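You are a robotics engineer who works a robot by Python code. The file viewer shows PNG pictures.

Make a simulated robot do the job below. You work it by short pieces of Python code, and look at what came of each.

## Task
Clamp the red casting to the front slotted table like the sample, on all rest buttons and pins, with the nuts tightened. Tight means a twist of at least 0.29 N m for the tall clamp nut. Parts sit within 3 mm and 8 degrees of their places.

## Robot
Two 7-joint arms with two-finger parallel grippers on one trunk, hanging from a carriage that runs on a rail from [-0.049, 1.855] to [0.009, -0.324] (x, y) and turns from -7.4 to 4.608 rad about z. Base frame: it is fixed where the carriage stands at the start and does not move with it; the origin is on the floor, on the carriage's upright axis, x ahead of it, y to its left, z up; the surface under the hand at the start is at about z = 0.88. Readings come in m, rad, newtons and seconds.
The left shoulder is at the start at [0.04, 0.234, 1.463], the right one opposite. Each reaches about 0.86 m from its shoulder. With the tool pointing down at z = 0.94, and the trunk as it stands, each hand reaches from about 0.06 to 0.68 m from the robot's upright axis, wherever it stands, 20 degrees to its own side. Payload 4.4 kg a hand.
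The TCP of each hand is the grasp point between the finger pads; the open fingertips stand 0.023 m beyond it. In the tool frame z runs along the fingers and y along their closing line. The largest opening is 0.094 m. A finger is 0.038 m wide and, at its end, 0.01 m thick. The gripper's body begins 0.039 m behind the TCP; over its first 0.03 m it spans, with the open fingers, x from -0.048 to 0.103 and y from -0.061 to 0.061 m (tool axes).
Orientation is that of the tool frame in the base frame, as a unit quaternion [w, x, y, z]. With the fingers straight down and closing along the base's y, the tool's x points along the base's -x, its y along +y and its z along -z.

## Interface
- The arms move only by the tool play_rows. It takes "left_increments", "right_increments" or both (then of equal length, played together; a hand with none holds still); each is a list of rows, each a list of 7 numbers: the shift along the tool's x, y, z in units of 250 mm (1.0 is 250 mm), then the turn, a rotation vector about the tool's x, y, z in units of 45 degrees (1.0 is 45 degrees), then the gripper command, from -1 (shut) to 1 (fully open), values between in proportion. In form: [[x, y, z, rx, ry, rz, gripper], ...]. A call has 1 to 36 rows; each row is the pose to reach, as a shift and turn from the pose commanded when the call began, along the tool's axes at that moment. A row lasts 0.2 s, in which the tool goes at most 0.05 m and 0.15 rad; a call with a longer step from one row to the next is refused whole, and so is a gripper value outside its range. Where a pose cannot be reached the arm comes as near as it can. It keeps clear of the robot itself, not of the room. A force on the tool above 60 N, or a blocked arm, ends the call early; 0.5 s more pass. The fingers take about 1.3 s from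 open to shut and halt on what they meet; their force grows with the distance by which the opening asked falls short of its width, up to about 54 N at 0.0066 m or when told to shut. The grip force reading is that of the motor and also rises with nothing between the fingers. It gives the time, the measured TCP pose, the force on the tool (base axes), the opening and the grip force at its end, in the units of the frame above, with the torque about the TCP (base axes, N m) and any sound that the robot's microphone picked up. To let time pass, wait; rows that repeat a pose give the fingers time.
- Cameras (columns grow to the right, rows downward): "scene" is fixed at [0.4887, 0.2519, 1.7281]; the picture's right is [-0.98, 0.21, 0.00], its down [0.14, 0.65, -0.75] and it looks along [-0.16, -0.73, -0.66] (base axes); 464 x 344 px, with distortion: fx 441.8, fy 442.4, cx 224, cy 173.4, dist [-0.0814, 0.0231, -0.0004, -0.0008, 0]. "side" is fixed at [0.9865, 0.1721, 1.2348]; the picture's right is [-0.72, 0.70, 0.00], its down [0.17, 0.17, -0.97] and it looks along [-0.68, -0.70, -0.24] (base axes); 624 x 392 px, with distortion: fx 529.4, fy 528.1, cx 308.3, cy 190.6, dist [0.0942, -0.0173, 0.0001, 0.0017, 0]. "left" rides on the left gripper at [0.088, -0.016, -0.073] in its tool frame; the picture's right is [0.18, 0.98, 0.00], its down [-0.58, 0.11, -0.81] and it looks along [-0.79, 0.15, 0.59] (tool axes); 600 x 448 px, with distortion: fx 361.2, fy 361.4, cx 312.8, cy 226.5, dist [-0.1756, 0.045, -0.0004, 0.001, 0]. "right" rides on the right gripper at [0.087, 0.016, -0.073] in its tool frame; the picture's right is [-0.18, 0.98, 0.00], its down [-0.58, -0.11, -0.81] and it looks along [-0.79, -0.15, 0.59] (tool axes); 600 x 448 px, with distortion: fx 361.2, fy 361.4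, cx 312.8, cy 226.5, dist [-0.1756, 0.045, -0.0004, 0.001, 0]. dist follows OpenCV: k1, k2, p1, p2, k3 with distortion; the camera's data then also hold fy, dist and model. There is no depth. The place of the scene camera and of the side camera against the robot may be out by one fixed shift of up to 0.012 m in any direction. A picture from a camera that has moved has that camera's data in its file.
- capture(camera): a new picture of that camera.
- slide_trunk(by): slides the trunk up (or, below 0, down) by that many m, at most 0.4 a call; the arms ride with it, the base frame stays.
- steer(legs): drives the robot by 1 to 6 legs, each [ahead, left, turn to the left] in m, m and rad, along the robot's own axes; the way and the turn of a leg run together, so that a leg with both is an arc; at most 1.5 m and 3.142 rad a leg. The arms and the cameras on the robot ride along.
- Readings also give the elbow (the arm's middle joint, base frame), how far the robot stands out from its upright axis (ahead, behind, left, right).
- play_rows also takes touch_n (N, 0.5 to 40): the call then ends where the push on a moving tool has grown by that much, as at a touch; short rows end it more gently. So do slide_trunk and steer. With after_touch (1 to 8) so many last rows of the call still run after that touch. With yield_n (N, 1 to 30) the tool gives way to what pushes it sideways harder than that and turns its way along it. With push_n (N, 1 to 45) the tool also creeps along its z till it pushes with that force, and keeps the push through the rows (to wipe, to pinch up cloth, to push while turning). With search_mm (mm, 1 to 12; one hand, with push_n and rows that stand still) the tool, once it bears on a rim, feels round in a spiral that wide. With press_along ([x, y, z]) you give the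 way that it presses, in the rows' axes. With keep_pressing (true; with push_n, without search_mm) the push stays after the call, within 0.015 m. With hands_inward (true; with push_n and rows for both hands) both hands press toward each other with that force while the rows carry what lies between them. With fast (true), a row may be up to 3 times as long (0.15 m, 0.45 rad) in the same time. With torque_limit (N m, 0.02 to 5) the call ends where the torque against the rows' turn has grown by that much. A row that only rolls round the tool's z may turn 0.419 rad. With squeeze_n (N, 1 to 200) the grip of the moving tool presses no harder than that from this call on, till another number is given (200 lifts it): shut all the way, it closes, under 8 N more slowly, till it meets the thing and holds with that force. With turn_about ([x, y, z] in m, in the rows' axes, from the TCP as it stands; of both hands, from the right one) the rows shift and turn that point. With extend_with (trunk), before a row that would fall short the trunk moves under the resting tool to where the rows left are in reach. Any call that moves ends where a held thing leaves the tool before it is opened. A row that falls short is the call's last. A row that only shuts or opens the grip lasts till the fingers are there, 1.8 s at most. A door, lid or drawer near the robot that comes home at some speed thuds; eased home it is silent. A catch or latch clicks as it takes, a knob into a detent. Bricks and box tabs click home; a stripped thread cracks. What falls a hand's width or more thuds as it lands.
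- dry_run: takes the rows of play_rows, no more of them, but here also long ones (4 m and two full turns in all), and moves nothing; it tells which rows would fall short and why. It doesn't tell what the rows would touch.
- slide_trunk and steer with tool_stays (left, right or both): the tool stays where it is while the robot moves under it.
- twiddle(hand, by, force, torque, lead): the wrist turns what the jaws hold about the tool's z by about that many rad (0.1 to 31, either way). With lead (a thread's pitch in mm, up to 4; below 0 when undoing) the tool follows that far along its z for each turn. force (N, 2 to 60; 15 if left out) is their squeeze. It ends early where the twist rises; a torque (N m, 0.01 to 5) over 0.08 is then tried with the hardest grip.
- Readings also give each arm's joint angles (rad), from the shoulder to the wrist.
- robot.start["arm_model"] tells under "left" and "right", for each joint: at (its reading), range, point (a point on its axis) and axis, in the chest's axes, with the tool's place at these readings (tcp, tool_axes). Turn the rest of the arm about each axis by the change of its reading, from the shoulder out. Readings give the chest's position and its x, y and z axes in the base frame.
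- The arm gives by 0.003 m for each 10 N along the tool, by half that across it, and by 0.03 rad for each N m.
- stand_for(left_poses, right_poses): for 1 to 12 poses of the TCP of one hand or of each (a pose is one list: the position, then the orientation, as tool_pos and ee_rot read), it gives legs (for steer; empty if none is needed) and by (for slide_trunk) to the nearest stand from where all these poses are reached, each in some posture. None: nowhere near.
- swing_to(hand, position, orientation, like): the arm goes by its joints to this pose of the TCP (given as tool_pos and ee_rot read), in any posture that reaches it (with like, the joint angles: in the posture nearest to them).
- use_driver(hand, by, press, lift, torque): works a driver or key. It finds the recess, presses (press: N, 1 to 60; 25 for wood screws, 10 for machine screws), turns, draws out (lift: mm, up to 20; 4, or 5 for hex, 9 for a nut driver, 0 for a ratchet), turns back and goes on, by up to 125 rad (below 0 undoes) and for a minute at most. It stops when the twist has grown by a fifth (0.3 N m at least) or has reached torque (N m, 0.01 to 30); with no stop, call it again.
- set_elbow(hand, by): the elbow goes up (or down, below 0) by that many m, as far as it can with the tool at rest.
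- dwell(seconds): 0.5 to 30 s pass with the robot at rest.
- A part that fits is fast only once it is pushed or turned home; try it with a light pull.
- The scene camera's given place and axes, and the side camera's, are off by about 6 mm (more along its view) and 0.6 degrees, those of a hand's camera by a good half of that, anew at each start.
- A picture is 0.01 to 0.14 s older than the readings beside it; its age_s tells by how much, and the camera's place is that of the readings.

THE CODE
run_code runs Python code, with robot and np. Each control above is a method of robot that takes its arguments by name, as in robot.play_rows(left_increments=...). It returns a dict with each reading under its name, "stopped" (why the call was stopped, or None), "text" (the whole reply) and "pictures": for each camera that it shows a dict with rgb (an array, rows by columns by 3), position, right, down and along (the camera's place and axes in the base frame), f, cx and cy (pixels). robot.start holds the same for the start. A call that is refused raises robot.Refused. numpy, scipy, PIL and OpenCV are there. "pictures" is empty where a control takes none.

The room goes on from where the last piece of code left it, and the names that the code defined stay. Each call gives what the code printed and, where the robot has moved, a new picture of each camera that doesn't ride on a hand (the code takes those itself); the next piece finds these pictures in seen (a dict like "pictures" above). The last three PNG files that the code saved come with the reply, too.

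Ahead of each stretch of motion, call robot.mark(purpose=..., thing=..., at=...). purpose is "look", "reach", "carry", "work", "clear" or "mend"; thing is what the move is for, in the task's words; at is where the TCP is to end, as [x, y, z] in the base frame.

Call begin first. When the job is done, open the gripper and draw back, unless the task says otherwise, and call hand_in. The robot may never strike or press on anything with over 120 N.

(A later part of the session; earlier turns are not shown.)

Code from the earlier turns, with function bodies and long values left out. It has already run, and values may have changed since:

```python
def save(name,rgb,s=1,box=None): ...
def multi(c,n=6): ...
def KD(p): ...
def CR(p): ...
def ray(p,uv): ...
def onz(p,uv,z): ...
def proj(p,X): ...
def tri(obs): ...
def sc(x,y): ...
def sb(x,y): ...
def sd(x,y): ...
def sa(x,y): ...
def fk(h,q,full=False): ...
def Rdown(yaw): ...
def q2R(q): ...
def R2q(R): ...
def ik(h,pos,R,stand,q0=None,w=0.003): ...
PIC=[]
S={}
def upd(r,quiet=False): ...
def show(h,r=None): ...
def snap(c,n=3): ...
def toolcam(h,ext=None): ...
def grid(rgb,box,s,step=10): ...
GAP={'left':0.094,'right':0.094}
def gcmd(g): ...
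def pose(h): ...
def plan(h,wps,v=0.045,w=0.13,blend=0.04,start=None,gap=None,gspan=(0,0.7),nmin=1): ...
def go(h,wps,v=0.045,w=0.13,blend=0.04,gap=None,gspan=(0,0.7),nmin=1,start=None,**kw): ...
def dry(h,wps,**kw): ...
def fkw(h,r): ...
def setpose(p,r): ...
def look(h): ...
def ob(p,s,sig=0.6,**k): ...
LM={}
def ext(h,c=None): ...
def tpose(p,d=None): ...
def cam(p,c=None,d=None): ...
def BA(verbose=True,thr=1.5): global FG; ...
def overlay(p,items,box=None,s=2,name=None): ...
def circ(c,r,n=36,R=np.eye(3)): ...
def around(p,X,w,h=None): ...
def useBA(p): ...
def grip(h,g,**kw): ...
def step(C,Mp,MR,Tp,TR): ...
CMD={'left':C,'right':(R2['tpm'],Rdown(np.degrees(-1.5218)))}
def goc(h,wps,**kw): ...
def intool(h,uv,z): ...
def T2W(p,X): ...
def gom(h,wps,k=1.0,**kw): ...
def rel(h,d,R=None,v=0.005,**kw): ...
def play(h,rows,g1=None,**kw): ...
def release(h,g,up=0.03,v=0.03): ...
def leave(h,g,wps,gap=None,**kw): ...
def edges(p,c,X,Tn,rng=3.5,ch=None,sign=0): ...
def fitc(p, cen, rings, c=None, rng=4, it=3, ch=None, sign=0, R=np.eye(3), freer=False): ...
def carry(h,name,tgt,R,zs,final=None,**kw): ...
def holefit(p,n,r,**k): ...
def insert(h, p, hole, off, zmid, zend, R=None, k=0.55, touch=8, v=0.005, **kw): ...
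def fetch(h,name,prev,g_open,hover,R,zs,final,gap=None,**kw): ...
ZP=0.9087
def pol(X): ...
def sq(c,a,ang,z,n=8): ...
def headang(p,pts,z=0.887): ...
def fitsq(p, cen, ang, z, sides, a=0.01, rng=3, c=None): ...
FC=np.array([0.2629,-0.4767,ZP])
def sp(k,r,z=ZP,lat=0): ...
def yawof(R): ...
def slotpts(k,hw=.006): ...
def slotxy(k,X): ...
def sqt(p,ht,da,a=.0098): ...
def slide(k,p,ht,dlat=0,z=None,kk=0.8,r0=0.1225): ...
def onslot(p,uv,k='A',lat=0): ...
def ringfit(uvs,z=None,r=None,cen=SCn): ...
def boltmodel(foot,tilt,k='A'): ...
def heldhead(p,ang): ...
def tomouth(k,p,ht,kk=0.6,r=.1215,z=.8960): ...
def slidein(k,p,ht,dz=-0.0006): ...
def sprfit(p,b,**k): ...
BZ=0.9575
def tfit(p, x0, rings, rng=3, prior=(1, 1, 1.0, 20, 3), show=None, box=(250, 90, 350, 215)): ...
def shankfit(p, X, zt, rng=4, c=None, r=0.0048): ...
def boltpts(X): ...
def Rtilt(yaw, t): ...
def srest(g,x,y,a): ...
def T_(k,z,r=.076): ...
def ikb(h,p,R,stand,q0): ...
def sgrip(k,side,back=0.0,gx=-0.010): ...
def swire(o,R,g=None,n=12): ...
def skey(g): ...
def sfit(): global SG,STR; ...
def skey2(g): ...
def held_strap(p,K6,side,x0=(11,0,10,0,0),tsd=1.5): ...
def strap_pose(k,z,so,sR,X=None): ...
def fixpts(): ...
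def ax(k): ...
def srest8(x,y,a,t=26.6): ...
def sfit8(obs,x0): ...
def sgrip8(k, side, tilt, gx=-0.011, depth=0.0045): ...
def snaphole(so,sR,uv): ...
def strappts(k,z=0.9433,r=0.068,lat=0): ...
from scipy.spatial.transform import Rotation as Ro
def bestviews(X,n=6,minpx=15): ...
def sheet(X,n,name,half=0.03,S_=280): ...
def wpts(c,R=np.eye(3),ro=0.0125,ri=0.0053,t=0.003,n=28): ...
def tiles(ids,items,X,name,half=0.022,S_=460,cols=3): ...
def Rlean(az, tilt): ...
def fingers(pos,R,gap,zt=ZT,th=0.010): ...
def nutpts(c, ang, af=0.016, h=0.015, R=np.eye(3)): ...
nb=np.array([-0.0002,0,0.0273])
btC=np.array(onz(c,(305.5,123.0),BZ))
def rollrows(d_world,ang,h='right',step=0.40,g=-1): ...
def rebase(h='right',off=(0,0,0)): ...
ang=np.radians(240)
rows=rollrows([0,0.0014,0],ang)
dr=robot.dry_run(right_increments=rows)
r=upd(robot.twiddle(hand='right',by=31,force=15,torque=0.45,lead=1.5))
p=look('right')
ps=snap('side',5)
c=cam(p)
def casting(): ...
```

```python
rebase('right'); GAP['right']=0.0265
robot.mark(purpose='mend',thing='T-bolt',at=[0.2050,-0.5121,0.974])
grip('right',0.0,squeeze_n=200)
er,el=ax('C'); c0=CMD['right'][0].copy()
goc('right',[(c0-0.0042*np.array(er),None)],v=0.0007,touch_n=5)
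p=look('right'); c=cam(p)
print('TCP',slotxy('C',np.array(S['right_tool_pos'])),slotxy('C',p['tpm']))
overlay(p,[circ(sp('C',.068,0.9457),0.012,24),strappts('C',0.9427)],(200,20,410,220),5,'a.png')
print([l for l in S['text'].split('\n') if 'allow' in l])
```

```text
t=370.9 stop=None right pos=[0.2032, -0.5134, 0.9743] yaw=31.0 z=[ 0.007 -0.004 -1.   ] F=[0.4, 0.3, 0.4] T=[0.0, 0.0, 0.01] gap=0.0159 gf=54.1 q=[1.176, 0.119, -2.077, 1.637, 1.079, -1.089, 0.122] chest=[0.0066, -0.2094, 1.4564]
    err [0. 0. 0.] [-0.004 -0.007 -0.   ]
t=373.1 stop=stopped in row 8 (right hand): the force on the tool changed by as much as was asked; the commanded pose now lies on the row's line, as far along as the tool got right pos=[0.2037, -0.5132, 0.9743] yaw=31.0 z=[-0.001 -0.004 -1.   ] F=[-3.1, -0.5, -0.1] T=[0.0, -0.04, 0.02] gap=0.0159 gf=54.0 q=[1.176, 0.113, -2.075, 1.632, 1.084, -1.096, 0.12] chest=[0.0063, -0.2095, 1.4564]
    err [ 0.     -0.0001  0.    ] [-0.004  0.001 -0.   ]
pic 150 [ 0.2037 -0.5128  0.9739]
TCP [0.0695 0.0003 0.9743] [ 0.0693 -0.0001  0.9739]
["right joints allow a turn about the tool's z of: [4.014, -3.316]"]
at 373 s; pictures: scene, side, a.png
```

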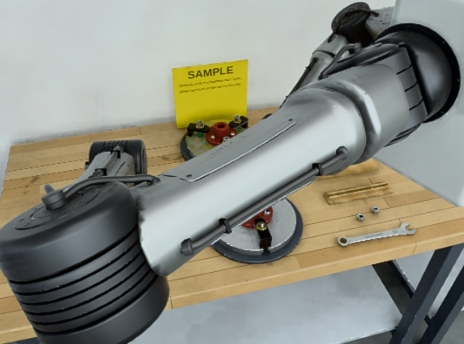

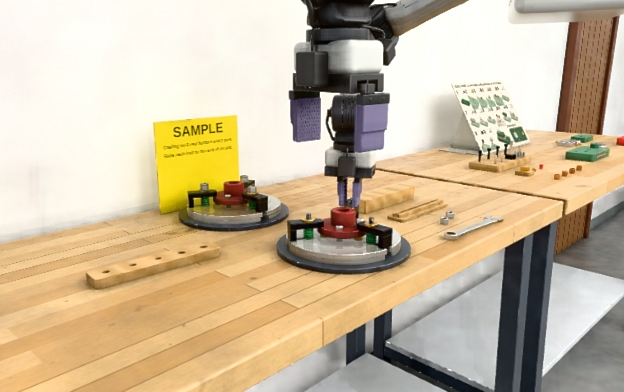

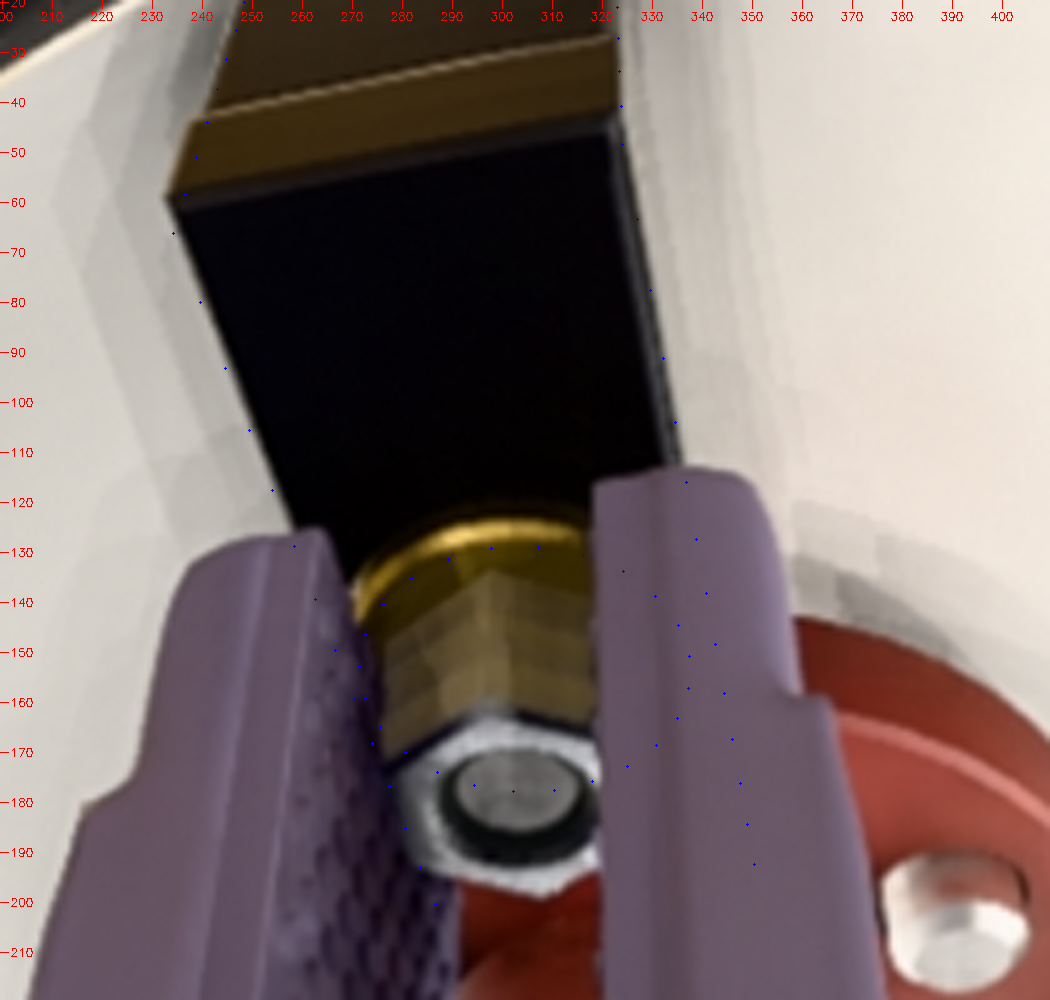

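```python
def strapo(k,r=0.068,z=0.9427):
    P=[]
    out=[(0.0375,-0.0138),(0.0375,0.0138),(-0.017,0.0138),(-0.027,0.0095),(-0.027,-0.0095),(-0.017,-0.0138),(0.0375,-0.0138)]
    for a,b in zip(out[:-1],out[1:]):
        n=max(2,int(np.hypot(a[0]-b[0],a[1]-b[1])/0.002))
        for t in np.arange(n)/n: P.append(sp(k,r+a[0]*(1-t)+b[0]*t,z,a[1]*(1-t)+b[1]*t))
    for l in (-0.0138,0.0138):
        for zz in np.linspace(ZP,z,12): P.append(sp(k,r+0.0375,zz,l))
    return np.array(P)
items=[strapo('C'),circ([*FC[:2],ZP],0.110,300),circ([*FC[:2],0.9315],0.05,150),circ(sp('C',.068,0.9457),0.012,30)]
tiles([136,139,143,146,147,148],items,sp('C',0.078,0.935),'a.png',half=0.045,S_=520)
print([i for d,i,uv in bestviews(sp('C',0.105,0.93),25)])
```

```text
[148, 150, 64, 63, 102, 146, 145, 62, 132, 144, 69, 23, 139, 138, 137, 143, 22, 136, 101, 21, 141, 142, 147, 68, 140]
at 373 s; pictures: a.png
```

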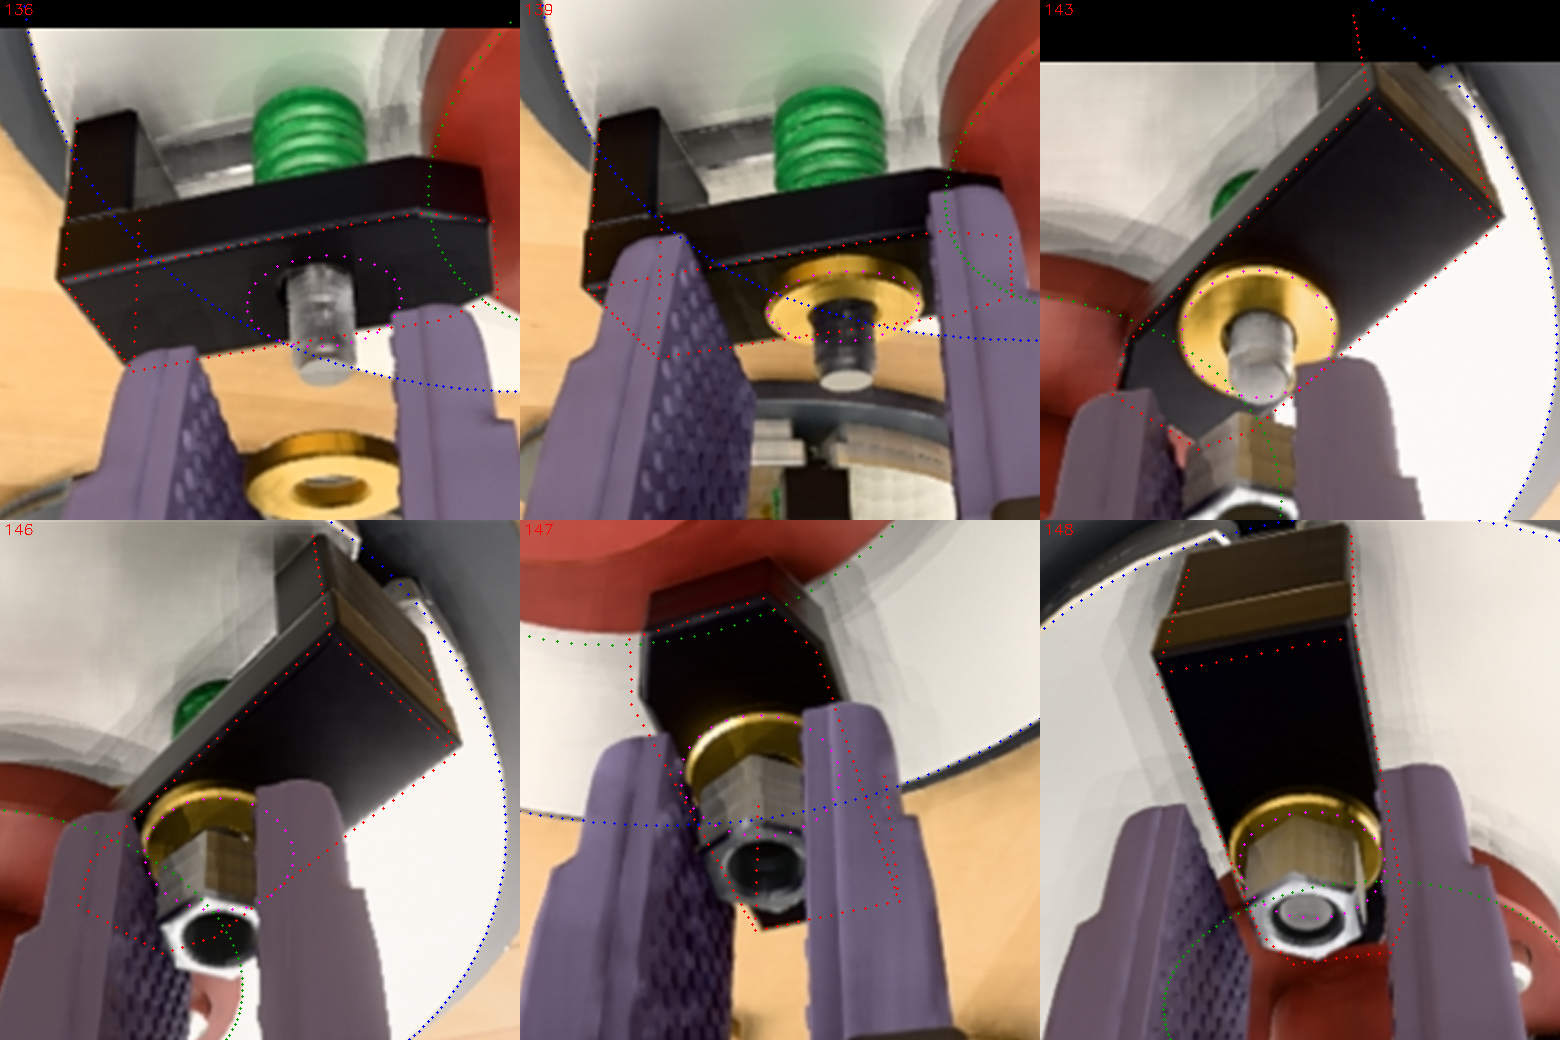

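```python
SC=np.array([0.2717,-0.816])
for nm in ('snut1','snut2','snut3'): print(nm,[(i,round(d,2)) for d,i,uv in bestviews(LM[nm],14)])
sheet(LM['snut1']-np.array([0,-0.01,0.02]),15,'a.png',half=0.06)
sheet(LM['snut2']-np.array([0,0,0.02]),15,'b.png',half=0.06)
print({k:np.round(v,4).tolist() for k,v in LM.items() if k.startswith('s')})
```

```text
snut1 [(31, np.float64(0.2)), (32, np.float64(0.2)), (30, np.float64(0.22)), (66, np.float64(0.28)), (125, np.float64(0.3)), (91, np.float64(0.33)), (63, np.float64(0.33)), (52, np.float64(0.33)), (51, np.float64(0.33)), (50, np.float64(0.33)), (62, np.float64(0.33)), (64, np.float64(0.34)), (53, np.float64(0.34)), (18, np.float64(0.34))]
snut2 [(125, np.float64(0.29)), (31, np.float64(0.32)), (32, np.float64(0.32)), (65, np.float64(0.33)), (30, np.float64(0.33)), (63, np.float64(0.4)), (62, np.float64(0.4)), (6, np.float64(0.41)), (68, np.float64(0.42)), (67, np.float64(0.42)), (64, np.float64(0.42)), (23, np.float64(0.44)), (22, np.float64(0.45)), (52, np.float64(0.45))]
snut3 [(31, np.float64(0.28)), (32, np.float64(0.28)), (30, np.float64(0.29)), (25, np.float64(0.35)), (24, np.float64(0.36)), (125, np.float64(0.39)), (66, np.float64(0.4)), (95, np.float64(0.4)), (93, np.float64(0.4)), (55, np.float64(0.41)), (51, np.float64(0.41)), (50, np.float64(0.41)), (54, np.float64(0.41)), (52, np.float64(0.42))]
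{'spr1': [0.6449, -0.7745, 0.9011], 'spr2': [0.4762, -0.3955, 0.9023], 'spr3': [0.0859, -0.6382, 0.8992], 'slot1': [0.3188, -0.5063, 0.9094], 'slot2': [0.2592, -0.4131, 0.9083], 'slot3': [0.2063, -0.51, 0.9104], 'straphole': [0.0836, -0.4255, 0.9035], 'snut1': [0.2699, -0.7487, 0.9589], 'snut2': [0.2136, -0.8513, 0.9591], 'strapB': [-0.0372, -0.6843, 0.9026], 'snut3': [0.3316, -0.848, 0.9593], 'scast': [0.2713, -0.8162, 0.9587], 'spin1': [0.2403, -0.7982, 0.9361], 'spin2': [0.3026, -0.7982, 0.9352]}
at 373 s; pictures: a.png, b.png
```

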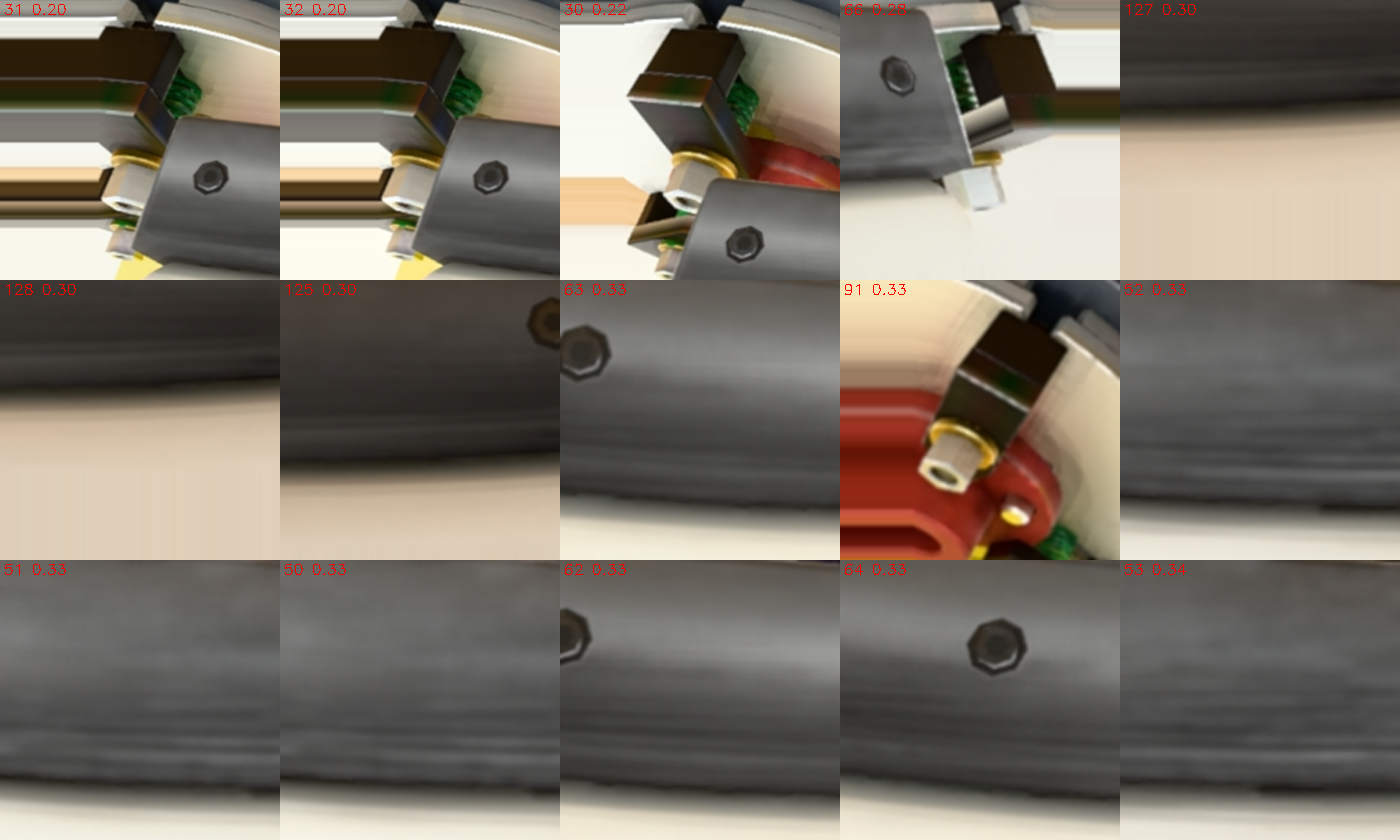

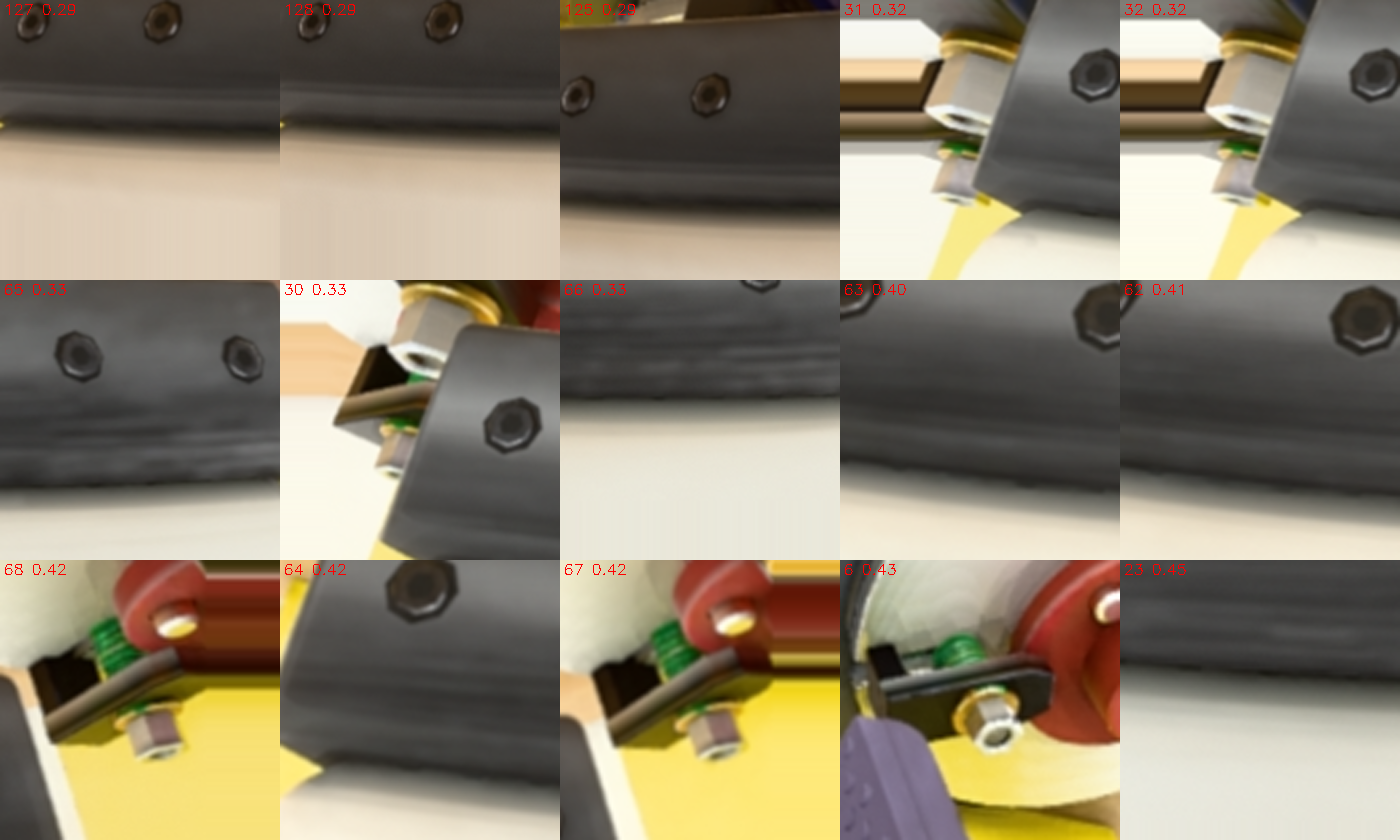

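```python
def turnrows(d_world,ang,step=0.13,h='right',lead=0.0015,g=-1):
    c0,R0=CMD[h]; d=R0.T@np.array(d_world)
    n=int(np.ceil(abs(ang)/step)); rows=[]
    for i in range(1,n+1):
        a=ang*i/n; f=min(1,i/2)
        rows.append(list((d*f+[0,0,lead*a/(2*np.pi)])/0.25)+[0,0,a/(np.pi/4),g])
    return rows
def rep(k):
    global p
    show('right'); p=look('right')
    print('TCP',slotxy(k,np.array(S['right_tool_pos'])),slotxy(k,p['tpm']),[l for l in S['text'].split('\n') if 'allow' in l or 'sound' in l or 'heard' in l])
robot.mark(purpose='work',thing='tall clamp nut',at=[0.2049,-0.5121,0.973])
er,el=ax('C')
r=upd(robot.play_rows(right_increments=turnrows(-0.0015*np.array(er),np.radians(180)),torque_limit=0.10))
rep('C')
tiles([p],items,sp('C',0.078,0.935),'a.png',half=0.045,S_=900,cols=1)
```

```text
t=376.5 stop=stopped in row 7 (right hand): the torque grew by the amount asked; the commanded pose is now the measured one right pos=[0.2042, -0.5126, 0.9737] yaw=-15.5 z=[ 0.003 -0.01  -1.   ] F=[-0.5, -2.3, -0.4] T=[0.01, -0.01, -0.05] gap=0.0159 gf=54.2 q=[1.061, 0.166, -1.925, 1.634, 0.993, -1.218, 0.857] chest=[0.0047, -0.2088, 1.4576]
pic 151 [ 0.204  -0.5121  0.9737]
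TCP [0.0688 0.0001 0.9737] [ 0.0688 -0.0004  0.9737] ["right joints allow a turn about the tool's z of: [3.142, -4.189]"]
at 377 s; pictures: scene, side, a.png
```

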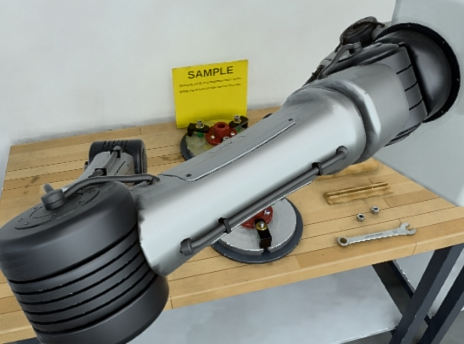

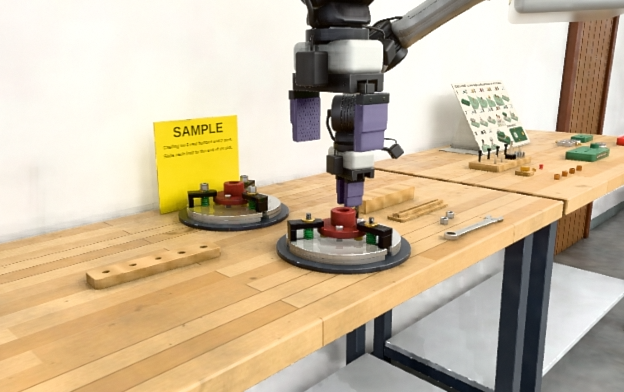

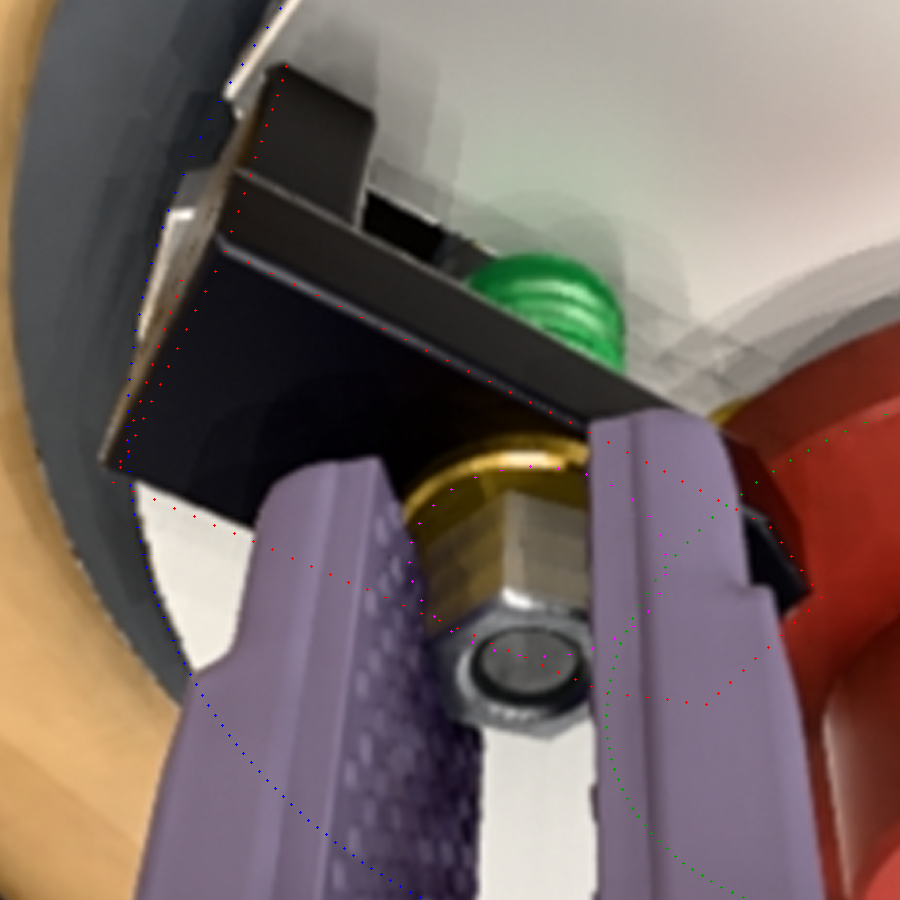

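```python
rebase('right')
y0=yawof(CMD['right'][1])
r=upd(robot.play_rows(right_increments=turnrows([0,0,0],np.radians(150),step=0.09,lead=0.0),torque_limit=0.45))
rep('C'); print(y0, r['text'].split('\n')[-3:])
tiles([p],items,sp('C',0.078,0.935),'a.png',half=0.045,S_=900,cols=1)
```

```text
t=383.1 stop=stopped in row 30 (right hand): the torque grew by the amount asked; the commanded pose is now the measured one right pos=[0.2044, -0.5125, 0.9734] yaw=-158.9 z=[-0.002 -0.011 -1.   ] F=[-0.2, -0.8, 0.1] T=[0.03, -0.03, -0.19] gap=0.0159 gf=54.0 q=[0.483, 0.155, -1.189, 1.628, 0.496, -1.67, 2.882] chest=[0.0049, -0.2085, 1.458]
pic 152 [ 0.2043 -0.5125  0.9736]
TCP [0.0686 0.0001 0.9734] [0.0687 0.     0.9736] ["right joints allow a turn about the tool's z of: [0.698, -6.283]"]
-15.513426025269077 ['chest position: [0.0049, -0.2085, 1.458]', 'chest axes: [[0.4698, -0.8828, 0.0], [0.8828, 0.4698, 0.0001], [-0.0001, 0.0, 1.0]]', 'stopped in row 30 (right hand): the torque grew by the amount asked; the commanded pose is now the measured one']
at 383 s; pictures: scene, side, a.png
```

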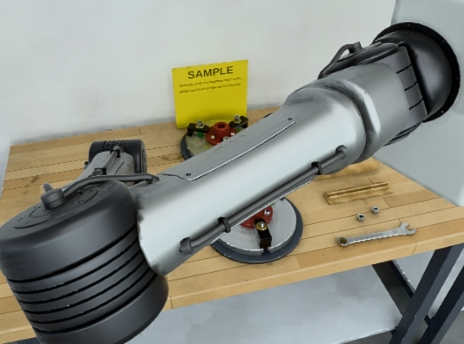

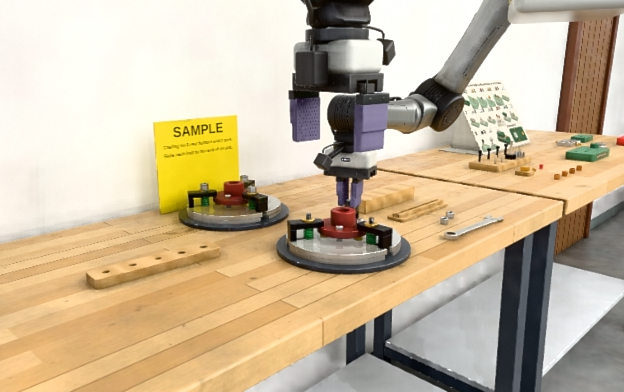

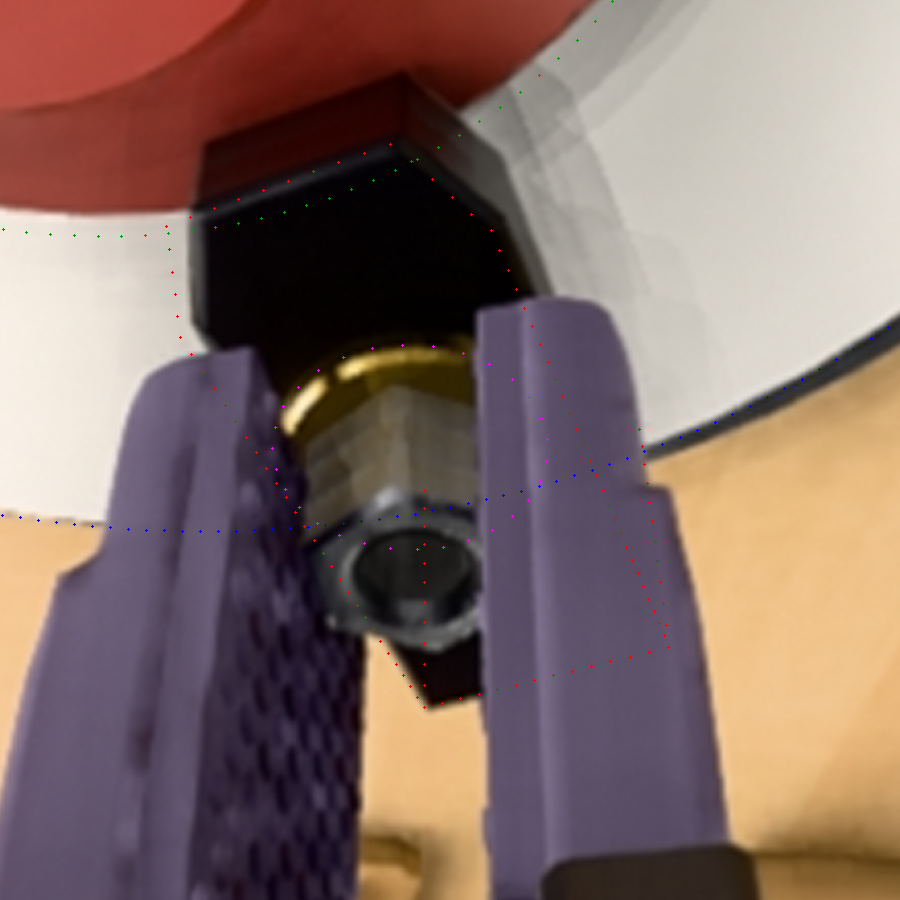

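```python
rebase('right')
rows=turnrows([0,0,0],0.36,step=0.06,lead=0.0)
r=upd(robot.play_rows(right_increments=rows,torque_limit=0.95))
rep('C')
```

```text
t=384.9 stop=None right pos=[0.2045, -0.5126, 0.9733] yaw=-177.8 z=[-0.006 -0.012 -1.   ] F=[-0.3, -3.4, 0.3] T=[-0.02, -0.06, 0.54] gap=0.016 gf=53.3 q=[0.311, 0.059, -0.956, 1.628, 0.281, -1.763, 3.002] chest=[0.0049, -0.2086, 1.4571]
pic 153 [ 0.2043 -0.5125  0.9729]
TCP [0.0686 0.0002 0.9733] [0.0686 0.     0.9729] ["right joints allow a turn about the tool's z of: [0.349, -6.283]"]
at 385 s; pictures: scene, side
```

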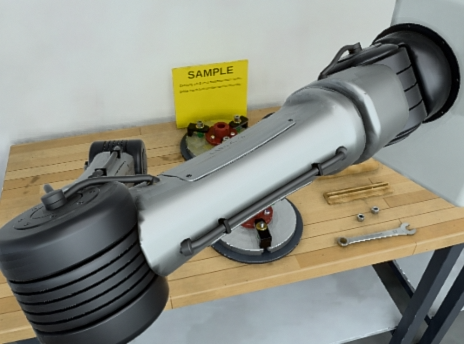

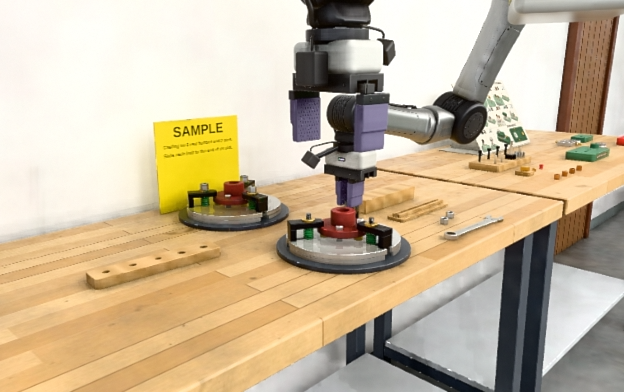

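```python
for nm,f in (('nut1','a.png'),('nut2','b.png')):
    X=np.array([*LM[nm][:2],0.887]); sheet(X,15,f,half=0.02)
```

```text
at 385 s; pictures: a.png, b.png
```

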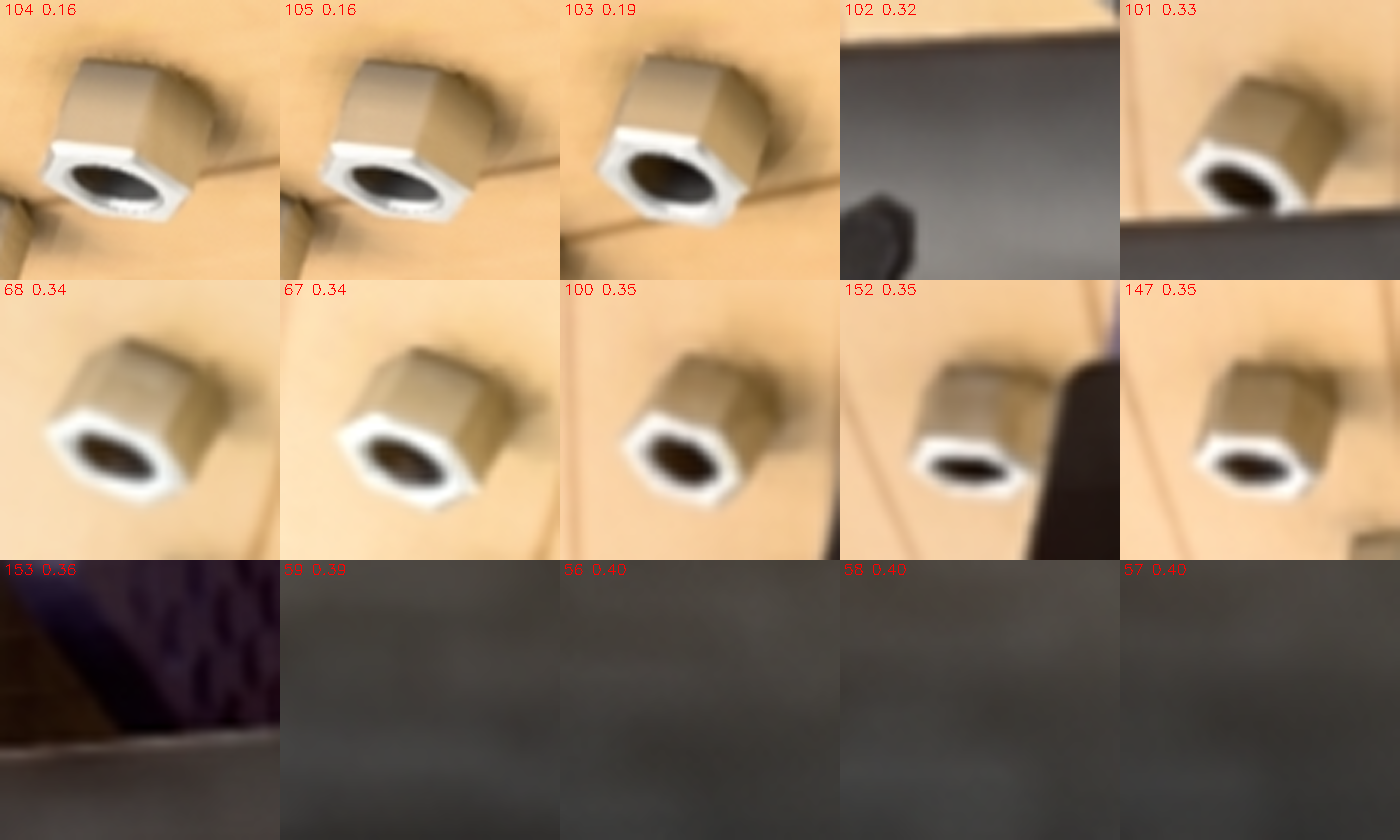

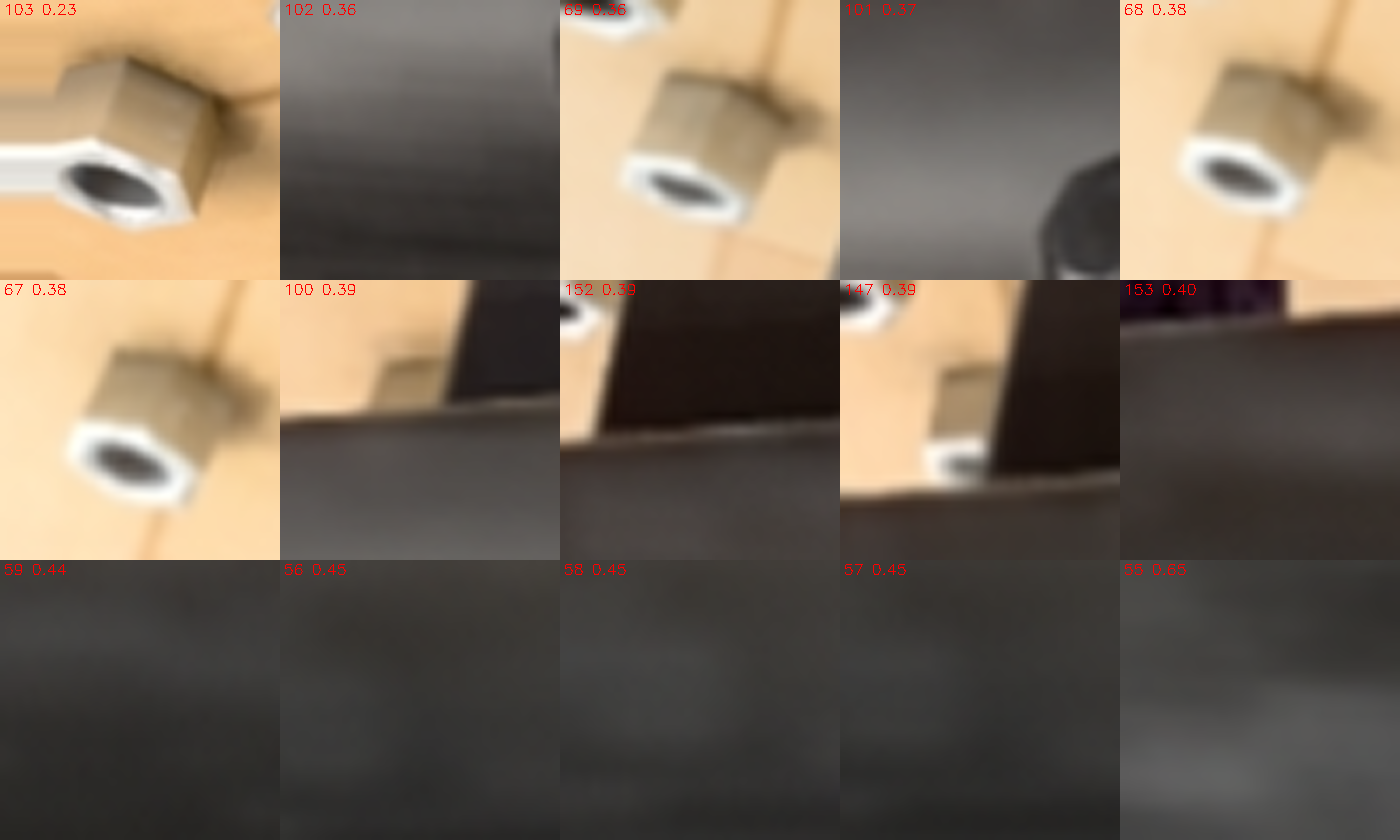

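```python
def sheet2uv(X,i,xy,half=0.02,S_=280):
    q=PIC[i]; uv=np.array(proj(cam(q),np.array(X))).ravel(); d=np.linalg.norm(np.array(X)-q['position']); w=int(half/d*q['f'])+2
    return uv+(np.array(xy)+0.5-S_/2)*2*w/S_
def hexfit(X,i,pts,ctr):
    c=cam(PIC[i]); C=np.array(onz(c,sheet2uv(X,i,ctr),0.893))
    P=np.array([onz(c,sheet2uv(X,i,u),0.8927) for u in pts])
    a=np.degrees(np.arctan2(*(P-C)[:,1::-1].T)); 
    print(C.round(4),a.round(0)%60,np.linalg.norm((P-C)[:,:2],axis=1).round(4))
X1=np.array([*LM['nut1'][:2],0.887]); X2=np.array([*LM['nut2'][:2],0.887])
hexfit(X1,104,[(55,143),(134,150),(192,190),(168,221),(92,211),(42,177)],(116,183))
hexfit(X1,103,[(57,128),(137,138),(188,190),(166,226),(90,214),(36,168)],(113,178))
hexfit(X2,103,[(95,138),(178,172),(196,217),(135,229)],(116,185))
tiles([104,103,68],nutpts([-0.0152,-0.4277,0.893],35,0.0165,0.013),X1,'a.png',half=0.02)
```

```text
[-0.0169 -0.4279  0.893 ] [34. 35. 32. 24. 30. 40.] [0.0095 0.0097 0.0094 0.0108 0.0113 0.0098]
[-0.017  -0.4276  0.893 ] [38. 35. 29. 33. 35. 36.] [0.0094 0.0091 0.0092 0.0104 0.0099 0.0098]
[-0.0671 -0.4441  0.893 ] [59. 59. 57. 56.] [0.0094 0.0096 0.0097 0.0107]
at 385 s; pictures: a.png
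```

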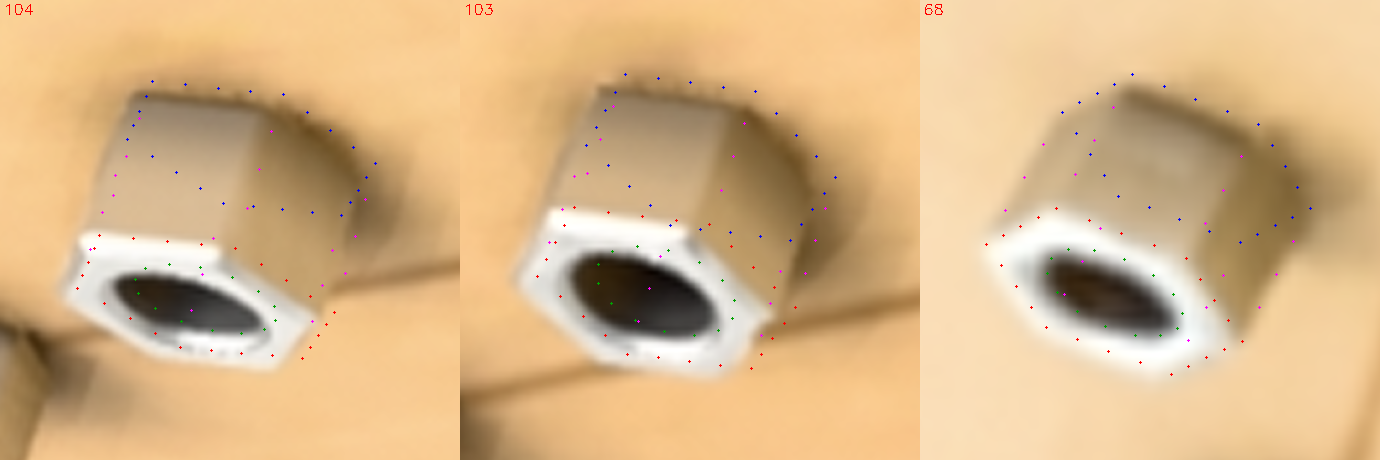

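```python
rebase('right'); GAP['right']=0.0
N1=np.array([-0.0168,-0.4278,0.893])
c0,R0=CMD['right']
hov=np.array([N1[0],N1[1],0.938])
wps=[(np.array([c0[0],c0[1],1.015]),Rdown(-168)),(np.array([hov[0]+0.015,hov[1]-0.005,1.0]),Rdown(-40)),(hov,Rdown(-26))]
dry('right',wps,start=CMD['right'])
robot.mark(purpose='clear',thing='tall clamp nut',at=wps[0][0].tolist())
grip('right',0.030)
p=look('right'); overlay(p,[],(200,60,410,240),5,'b.png')
robot.mark(purpose='reach',thing='tall clamp nut',at=[hov[0],hov[1],0.907])
goc('right',wps,blend=0.025,w=0.145,gap=0.030)
p=look('right')
overlay(p,nutpts(N1,34,0.0165,0.013),(230,50,380,190),7,'a.png')
```

```text
23 every row is in reach
t=385.7 stop=None right pos=[0.2048, -0.5113, 0.9731] yaw=-179.0 z=[-0.006 -0.008 -1.   ] F=[0.0, -0.3, 0.6] T=[0.0, -0.01, 0.0] gap=0.0301 gf=0.1 q=[0.307, 0.056, -0.953, 1.628, 0.276, -1.765, 3.019] chest=[0.0048, -0.2086, 1.4571]
    err [ 0.0003  0.0013 -0.0002] [-0.008  0.006 -0.02 ]
pic 154 [ 0.2045 -0.5119  0.9734]
t=390.2 stop=None right pos=[-0.0153, -0.4256, 0.9371] yaw=-27.1 z=[-0.001 -0.012 -1.   ] F=[0.4, -0.6, 0.2] T=[0.0, 0.0, -0.02] gap=0.0301 gf=0.1 q=[0.515, 0.648, -1.74, 2.117, 0.401, -1.426, 1.042] chest=[0.0056, -0.2108, 1.4562]
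    err [ 0.0015  0.0022 -0.0009] [-0.012  0.001 -0.019]
pic 155 [-0.0154 -0.4255  0.9375]
at 390 s; pictures: scene, side, b.png, a.png
```

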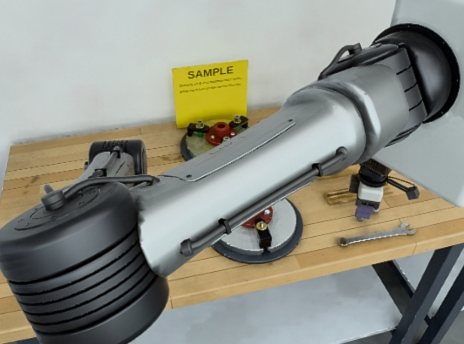

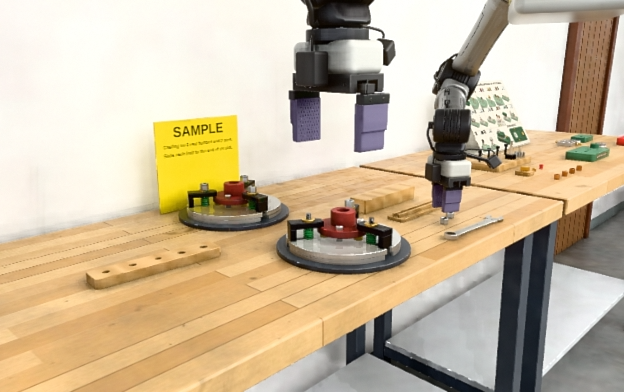

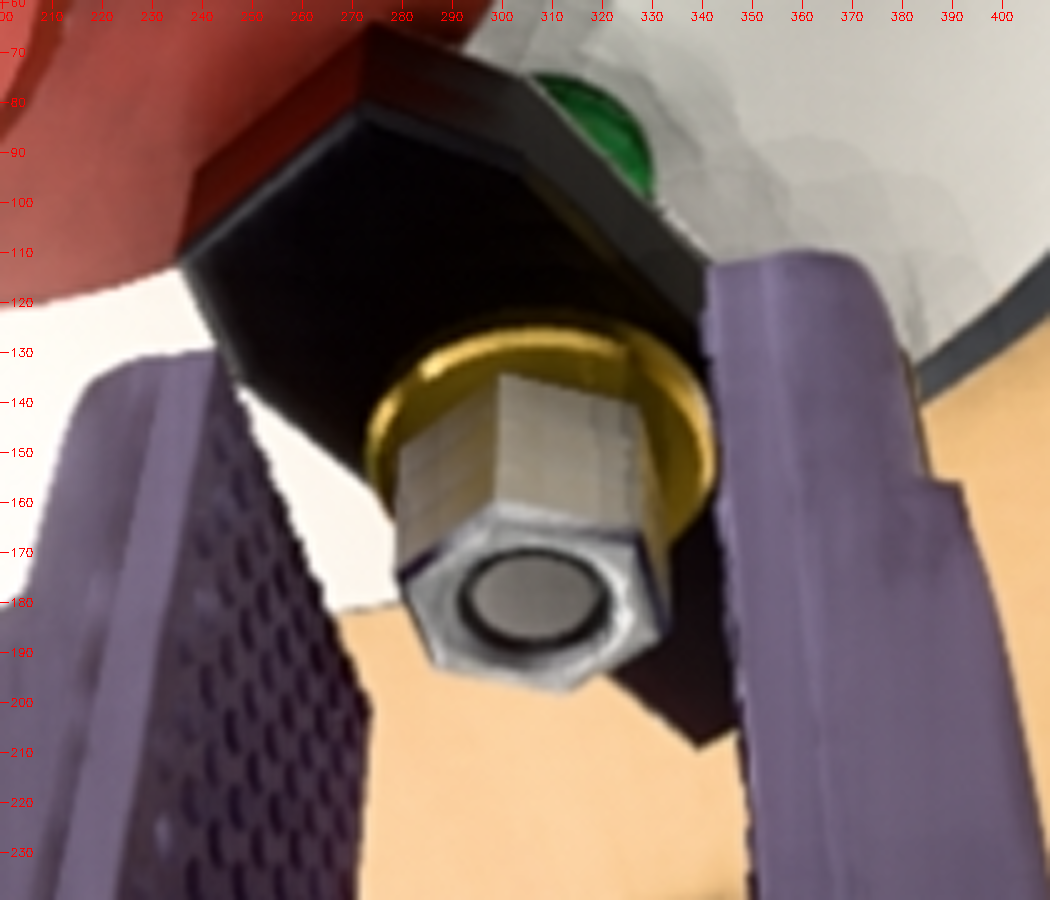

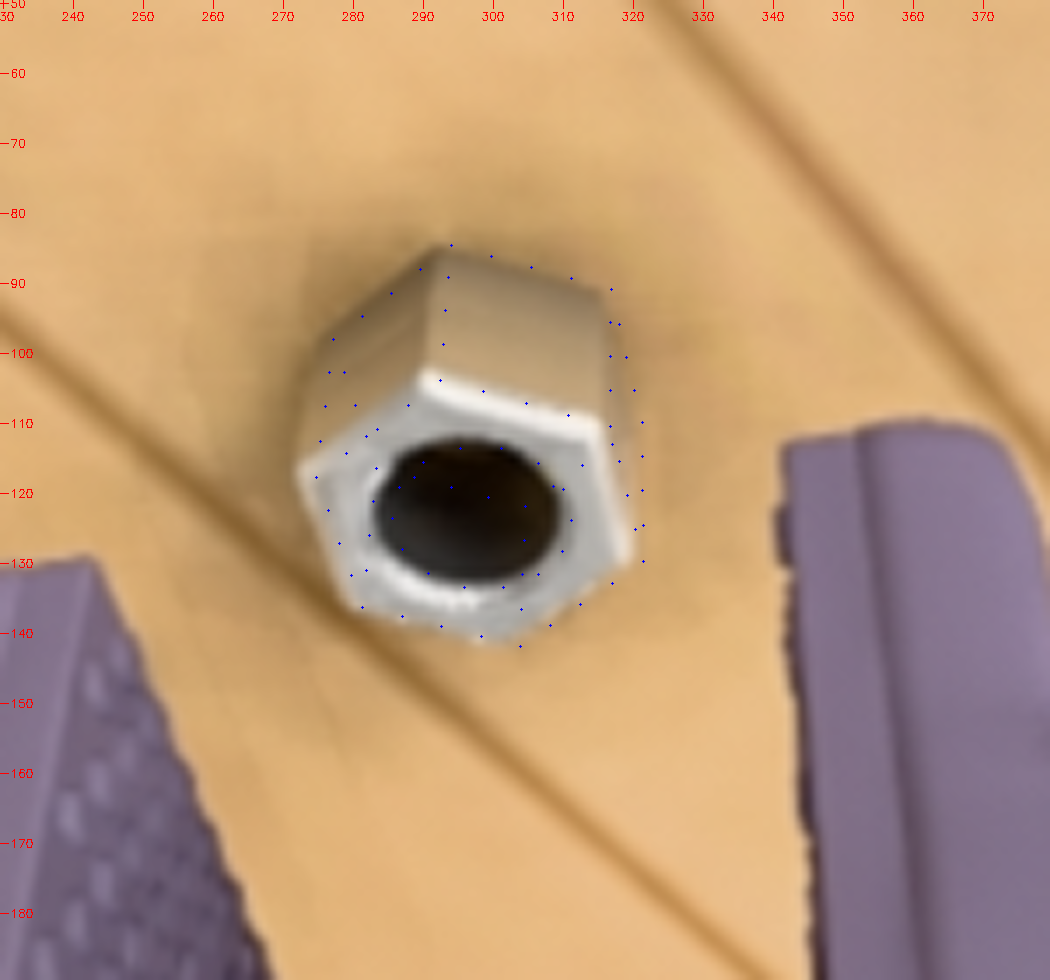

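```python
c=cam(p)
N1=np.array(onz(c,(296.3,123.0),0.8928)); print(N1)
def Rmeas(h='right'):
    q=S[h+'_ee_rot']; R1=Ro.from_quat([q[1],q[2],q[3],q[0]])
    return Ro.concatenate([R1,Ro.from_matrix(p['tRm'])]).mean().as_matrix()
CMD['right']=(CMD['right'][0]+np.array([0.0003,0.0010,0]),Rmeas())
tg=np.array([N1[0],N1[1],0.9070]); RN=Rdown(-26)
gom('right',[(tg+[0,0,0.018],RN),(tg+[0,0,0.004],RN),(tg,RN)],k=0.4,v=0.006,blend=0.002,touch_n=5)
p=look('right')
pm,Rm=tpose(p); print(Rm.T@(N1-pm))
overlay(p,nutpts(T2W(p,[0,0,pm[2]-0.893]),yawof(Rm),0.0165,0.013),(230,90,380,230),7,'a.png')
```

```text
[-0.0175 -0.4283  0.8928]
t=392.2 stop=None right pos=[-0.0178, -0.4265, 0.9064] yaw=-26.0 z=[-0.007 -0.004 -1.   ] F=[0.2, 1.2, -0.6] T=[0.01, -0.01, 0.0] gap=0.0301 gf=0.1 q=[0.492, 0.634, -1.747, 2.021, 0.396, -1.347, 1.002] chest=[0.0056, -0.2108, 1.4562]
    err [ 0.0001  0.0024 -0.0008] [-0.004  0.007 -0.   ]
pic 156 [-0.0177 -0.4262  0.9071]
[-0.0012 -0.0017  0.0143]
at 392 s; pictures: scene, side, a.png
```

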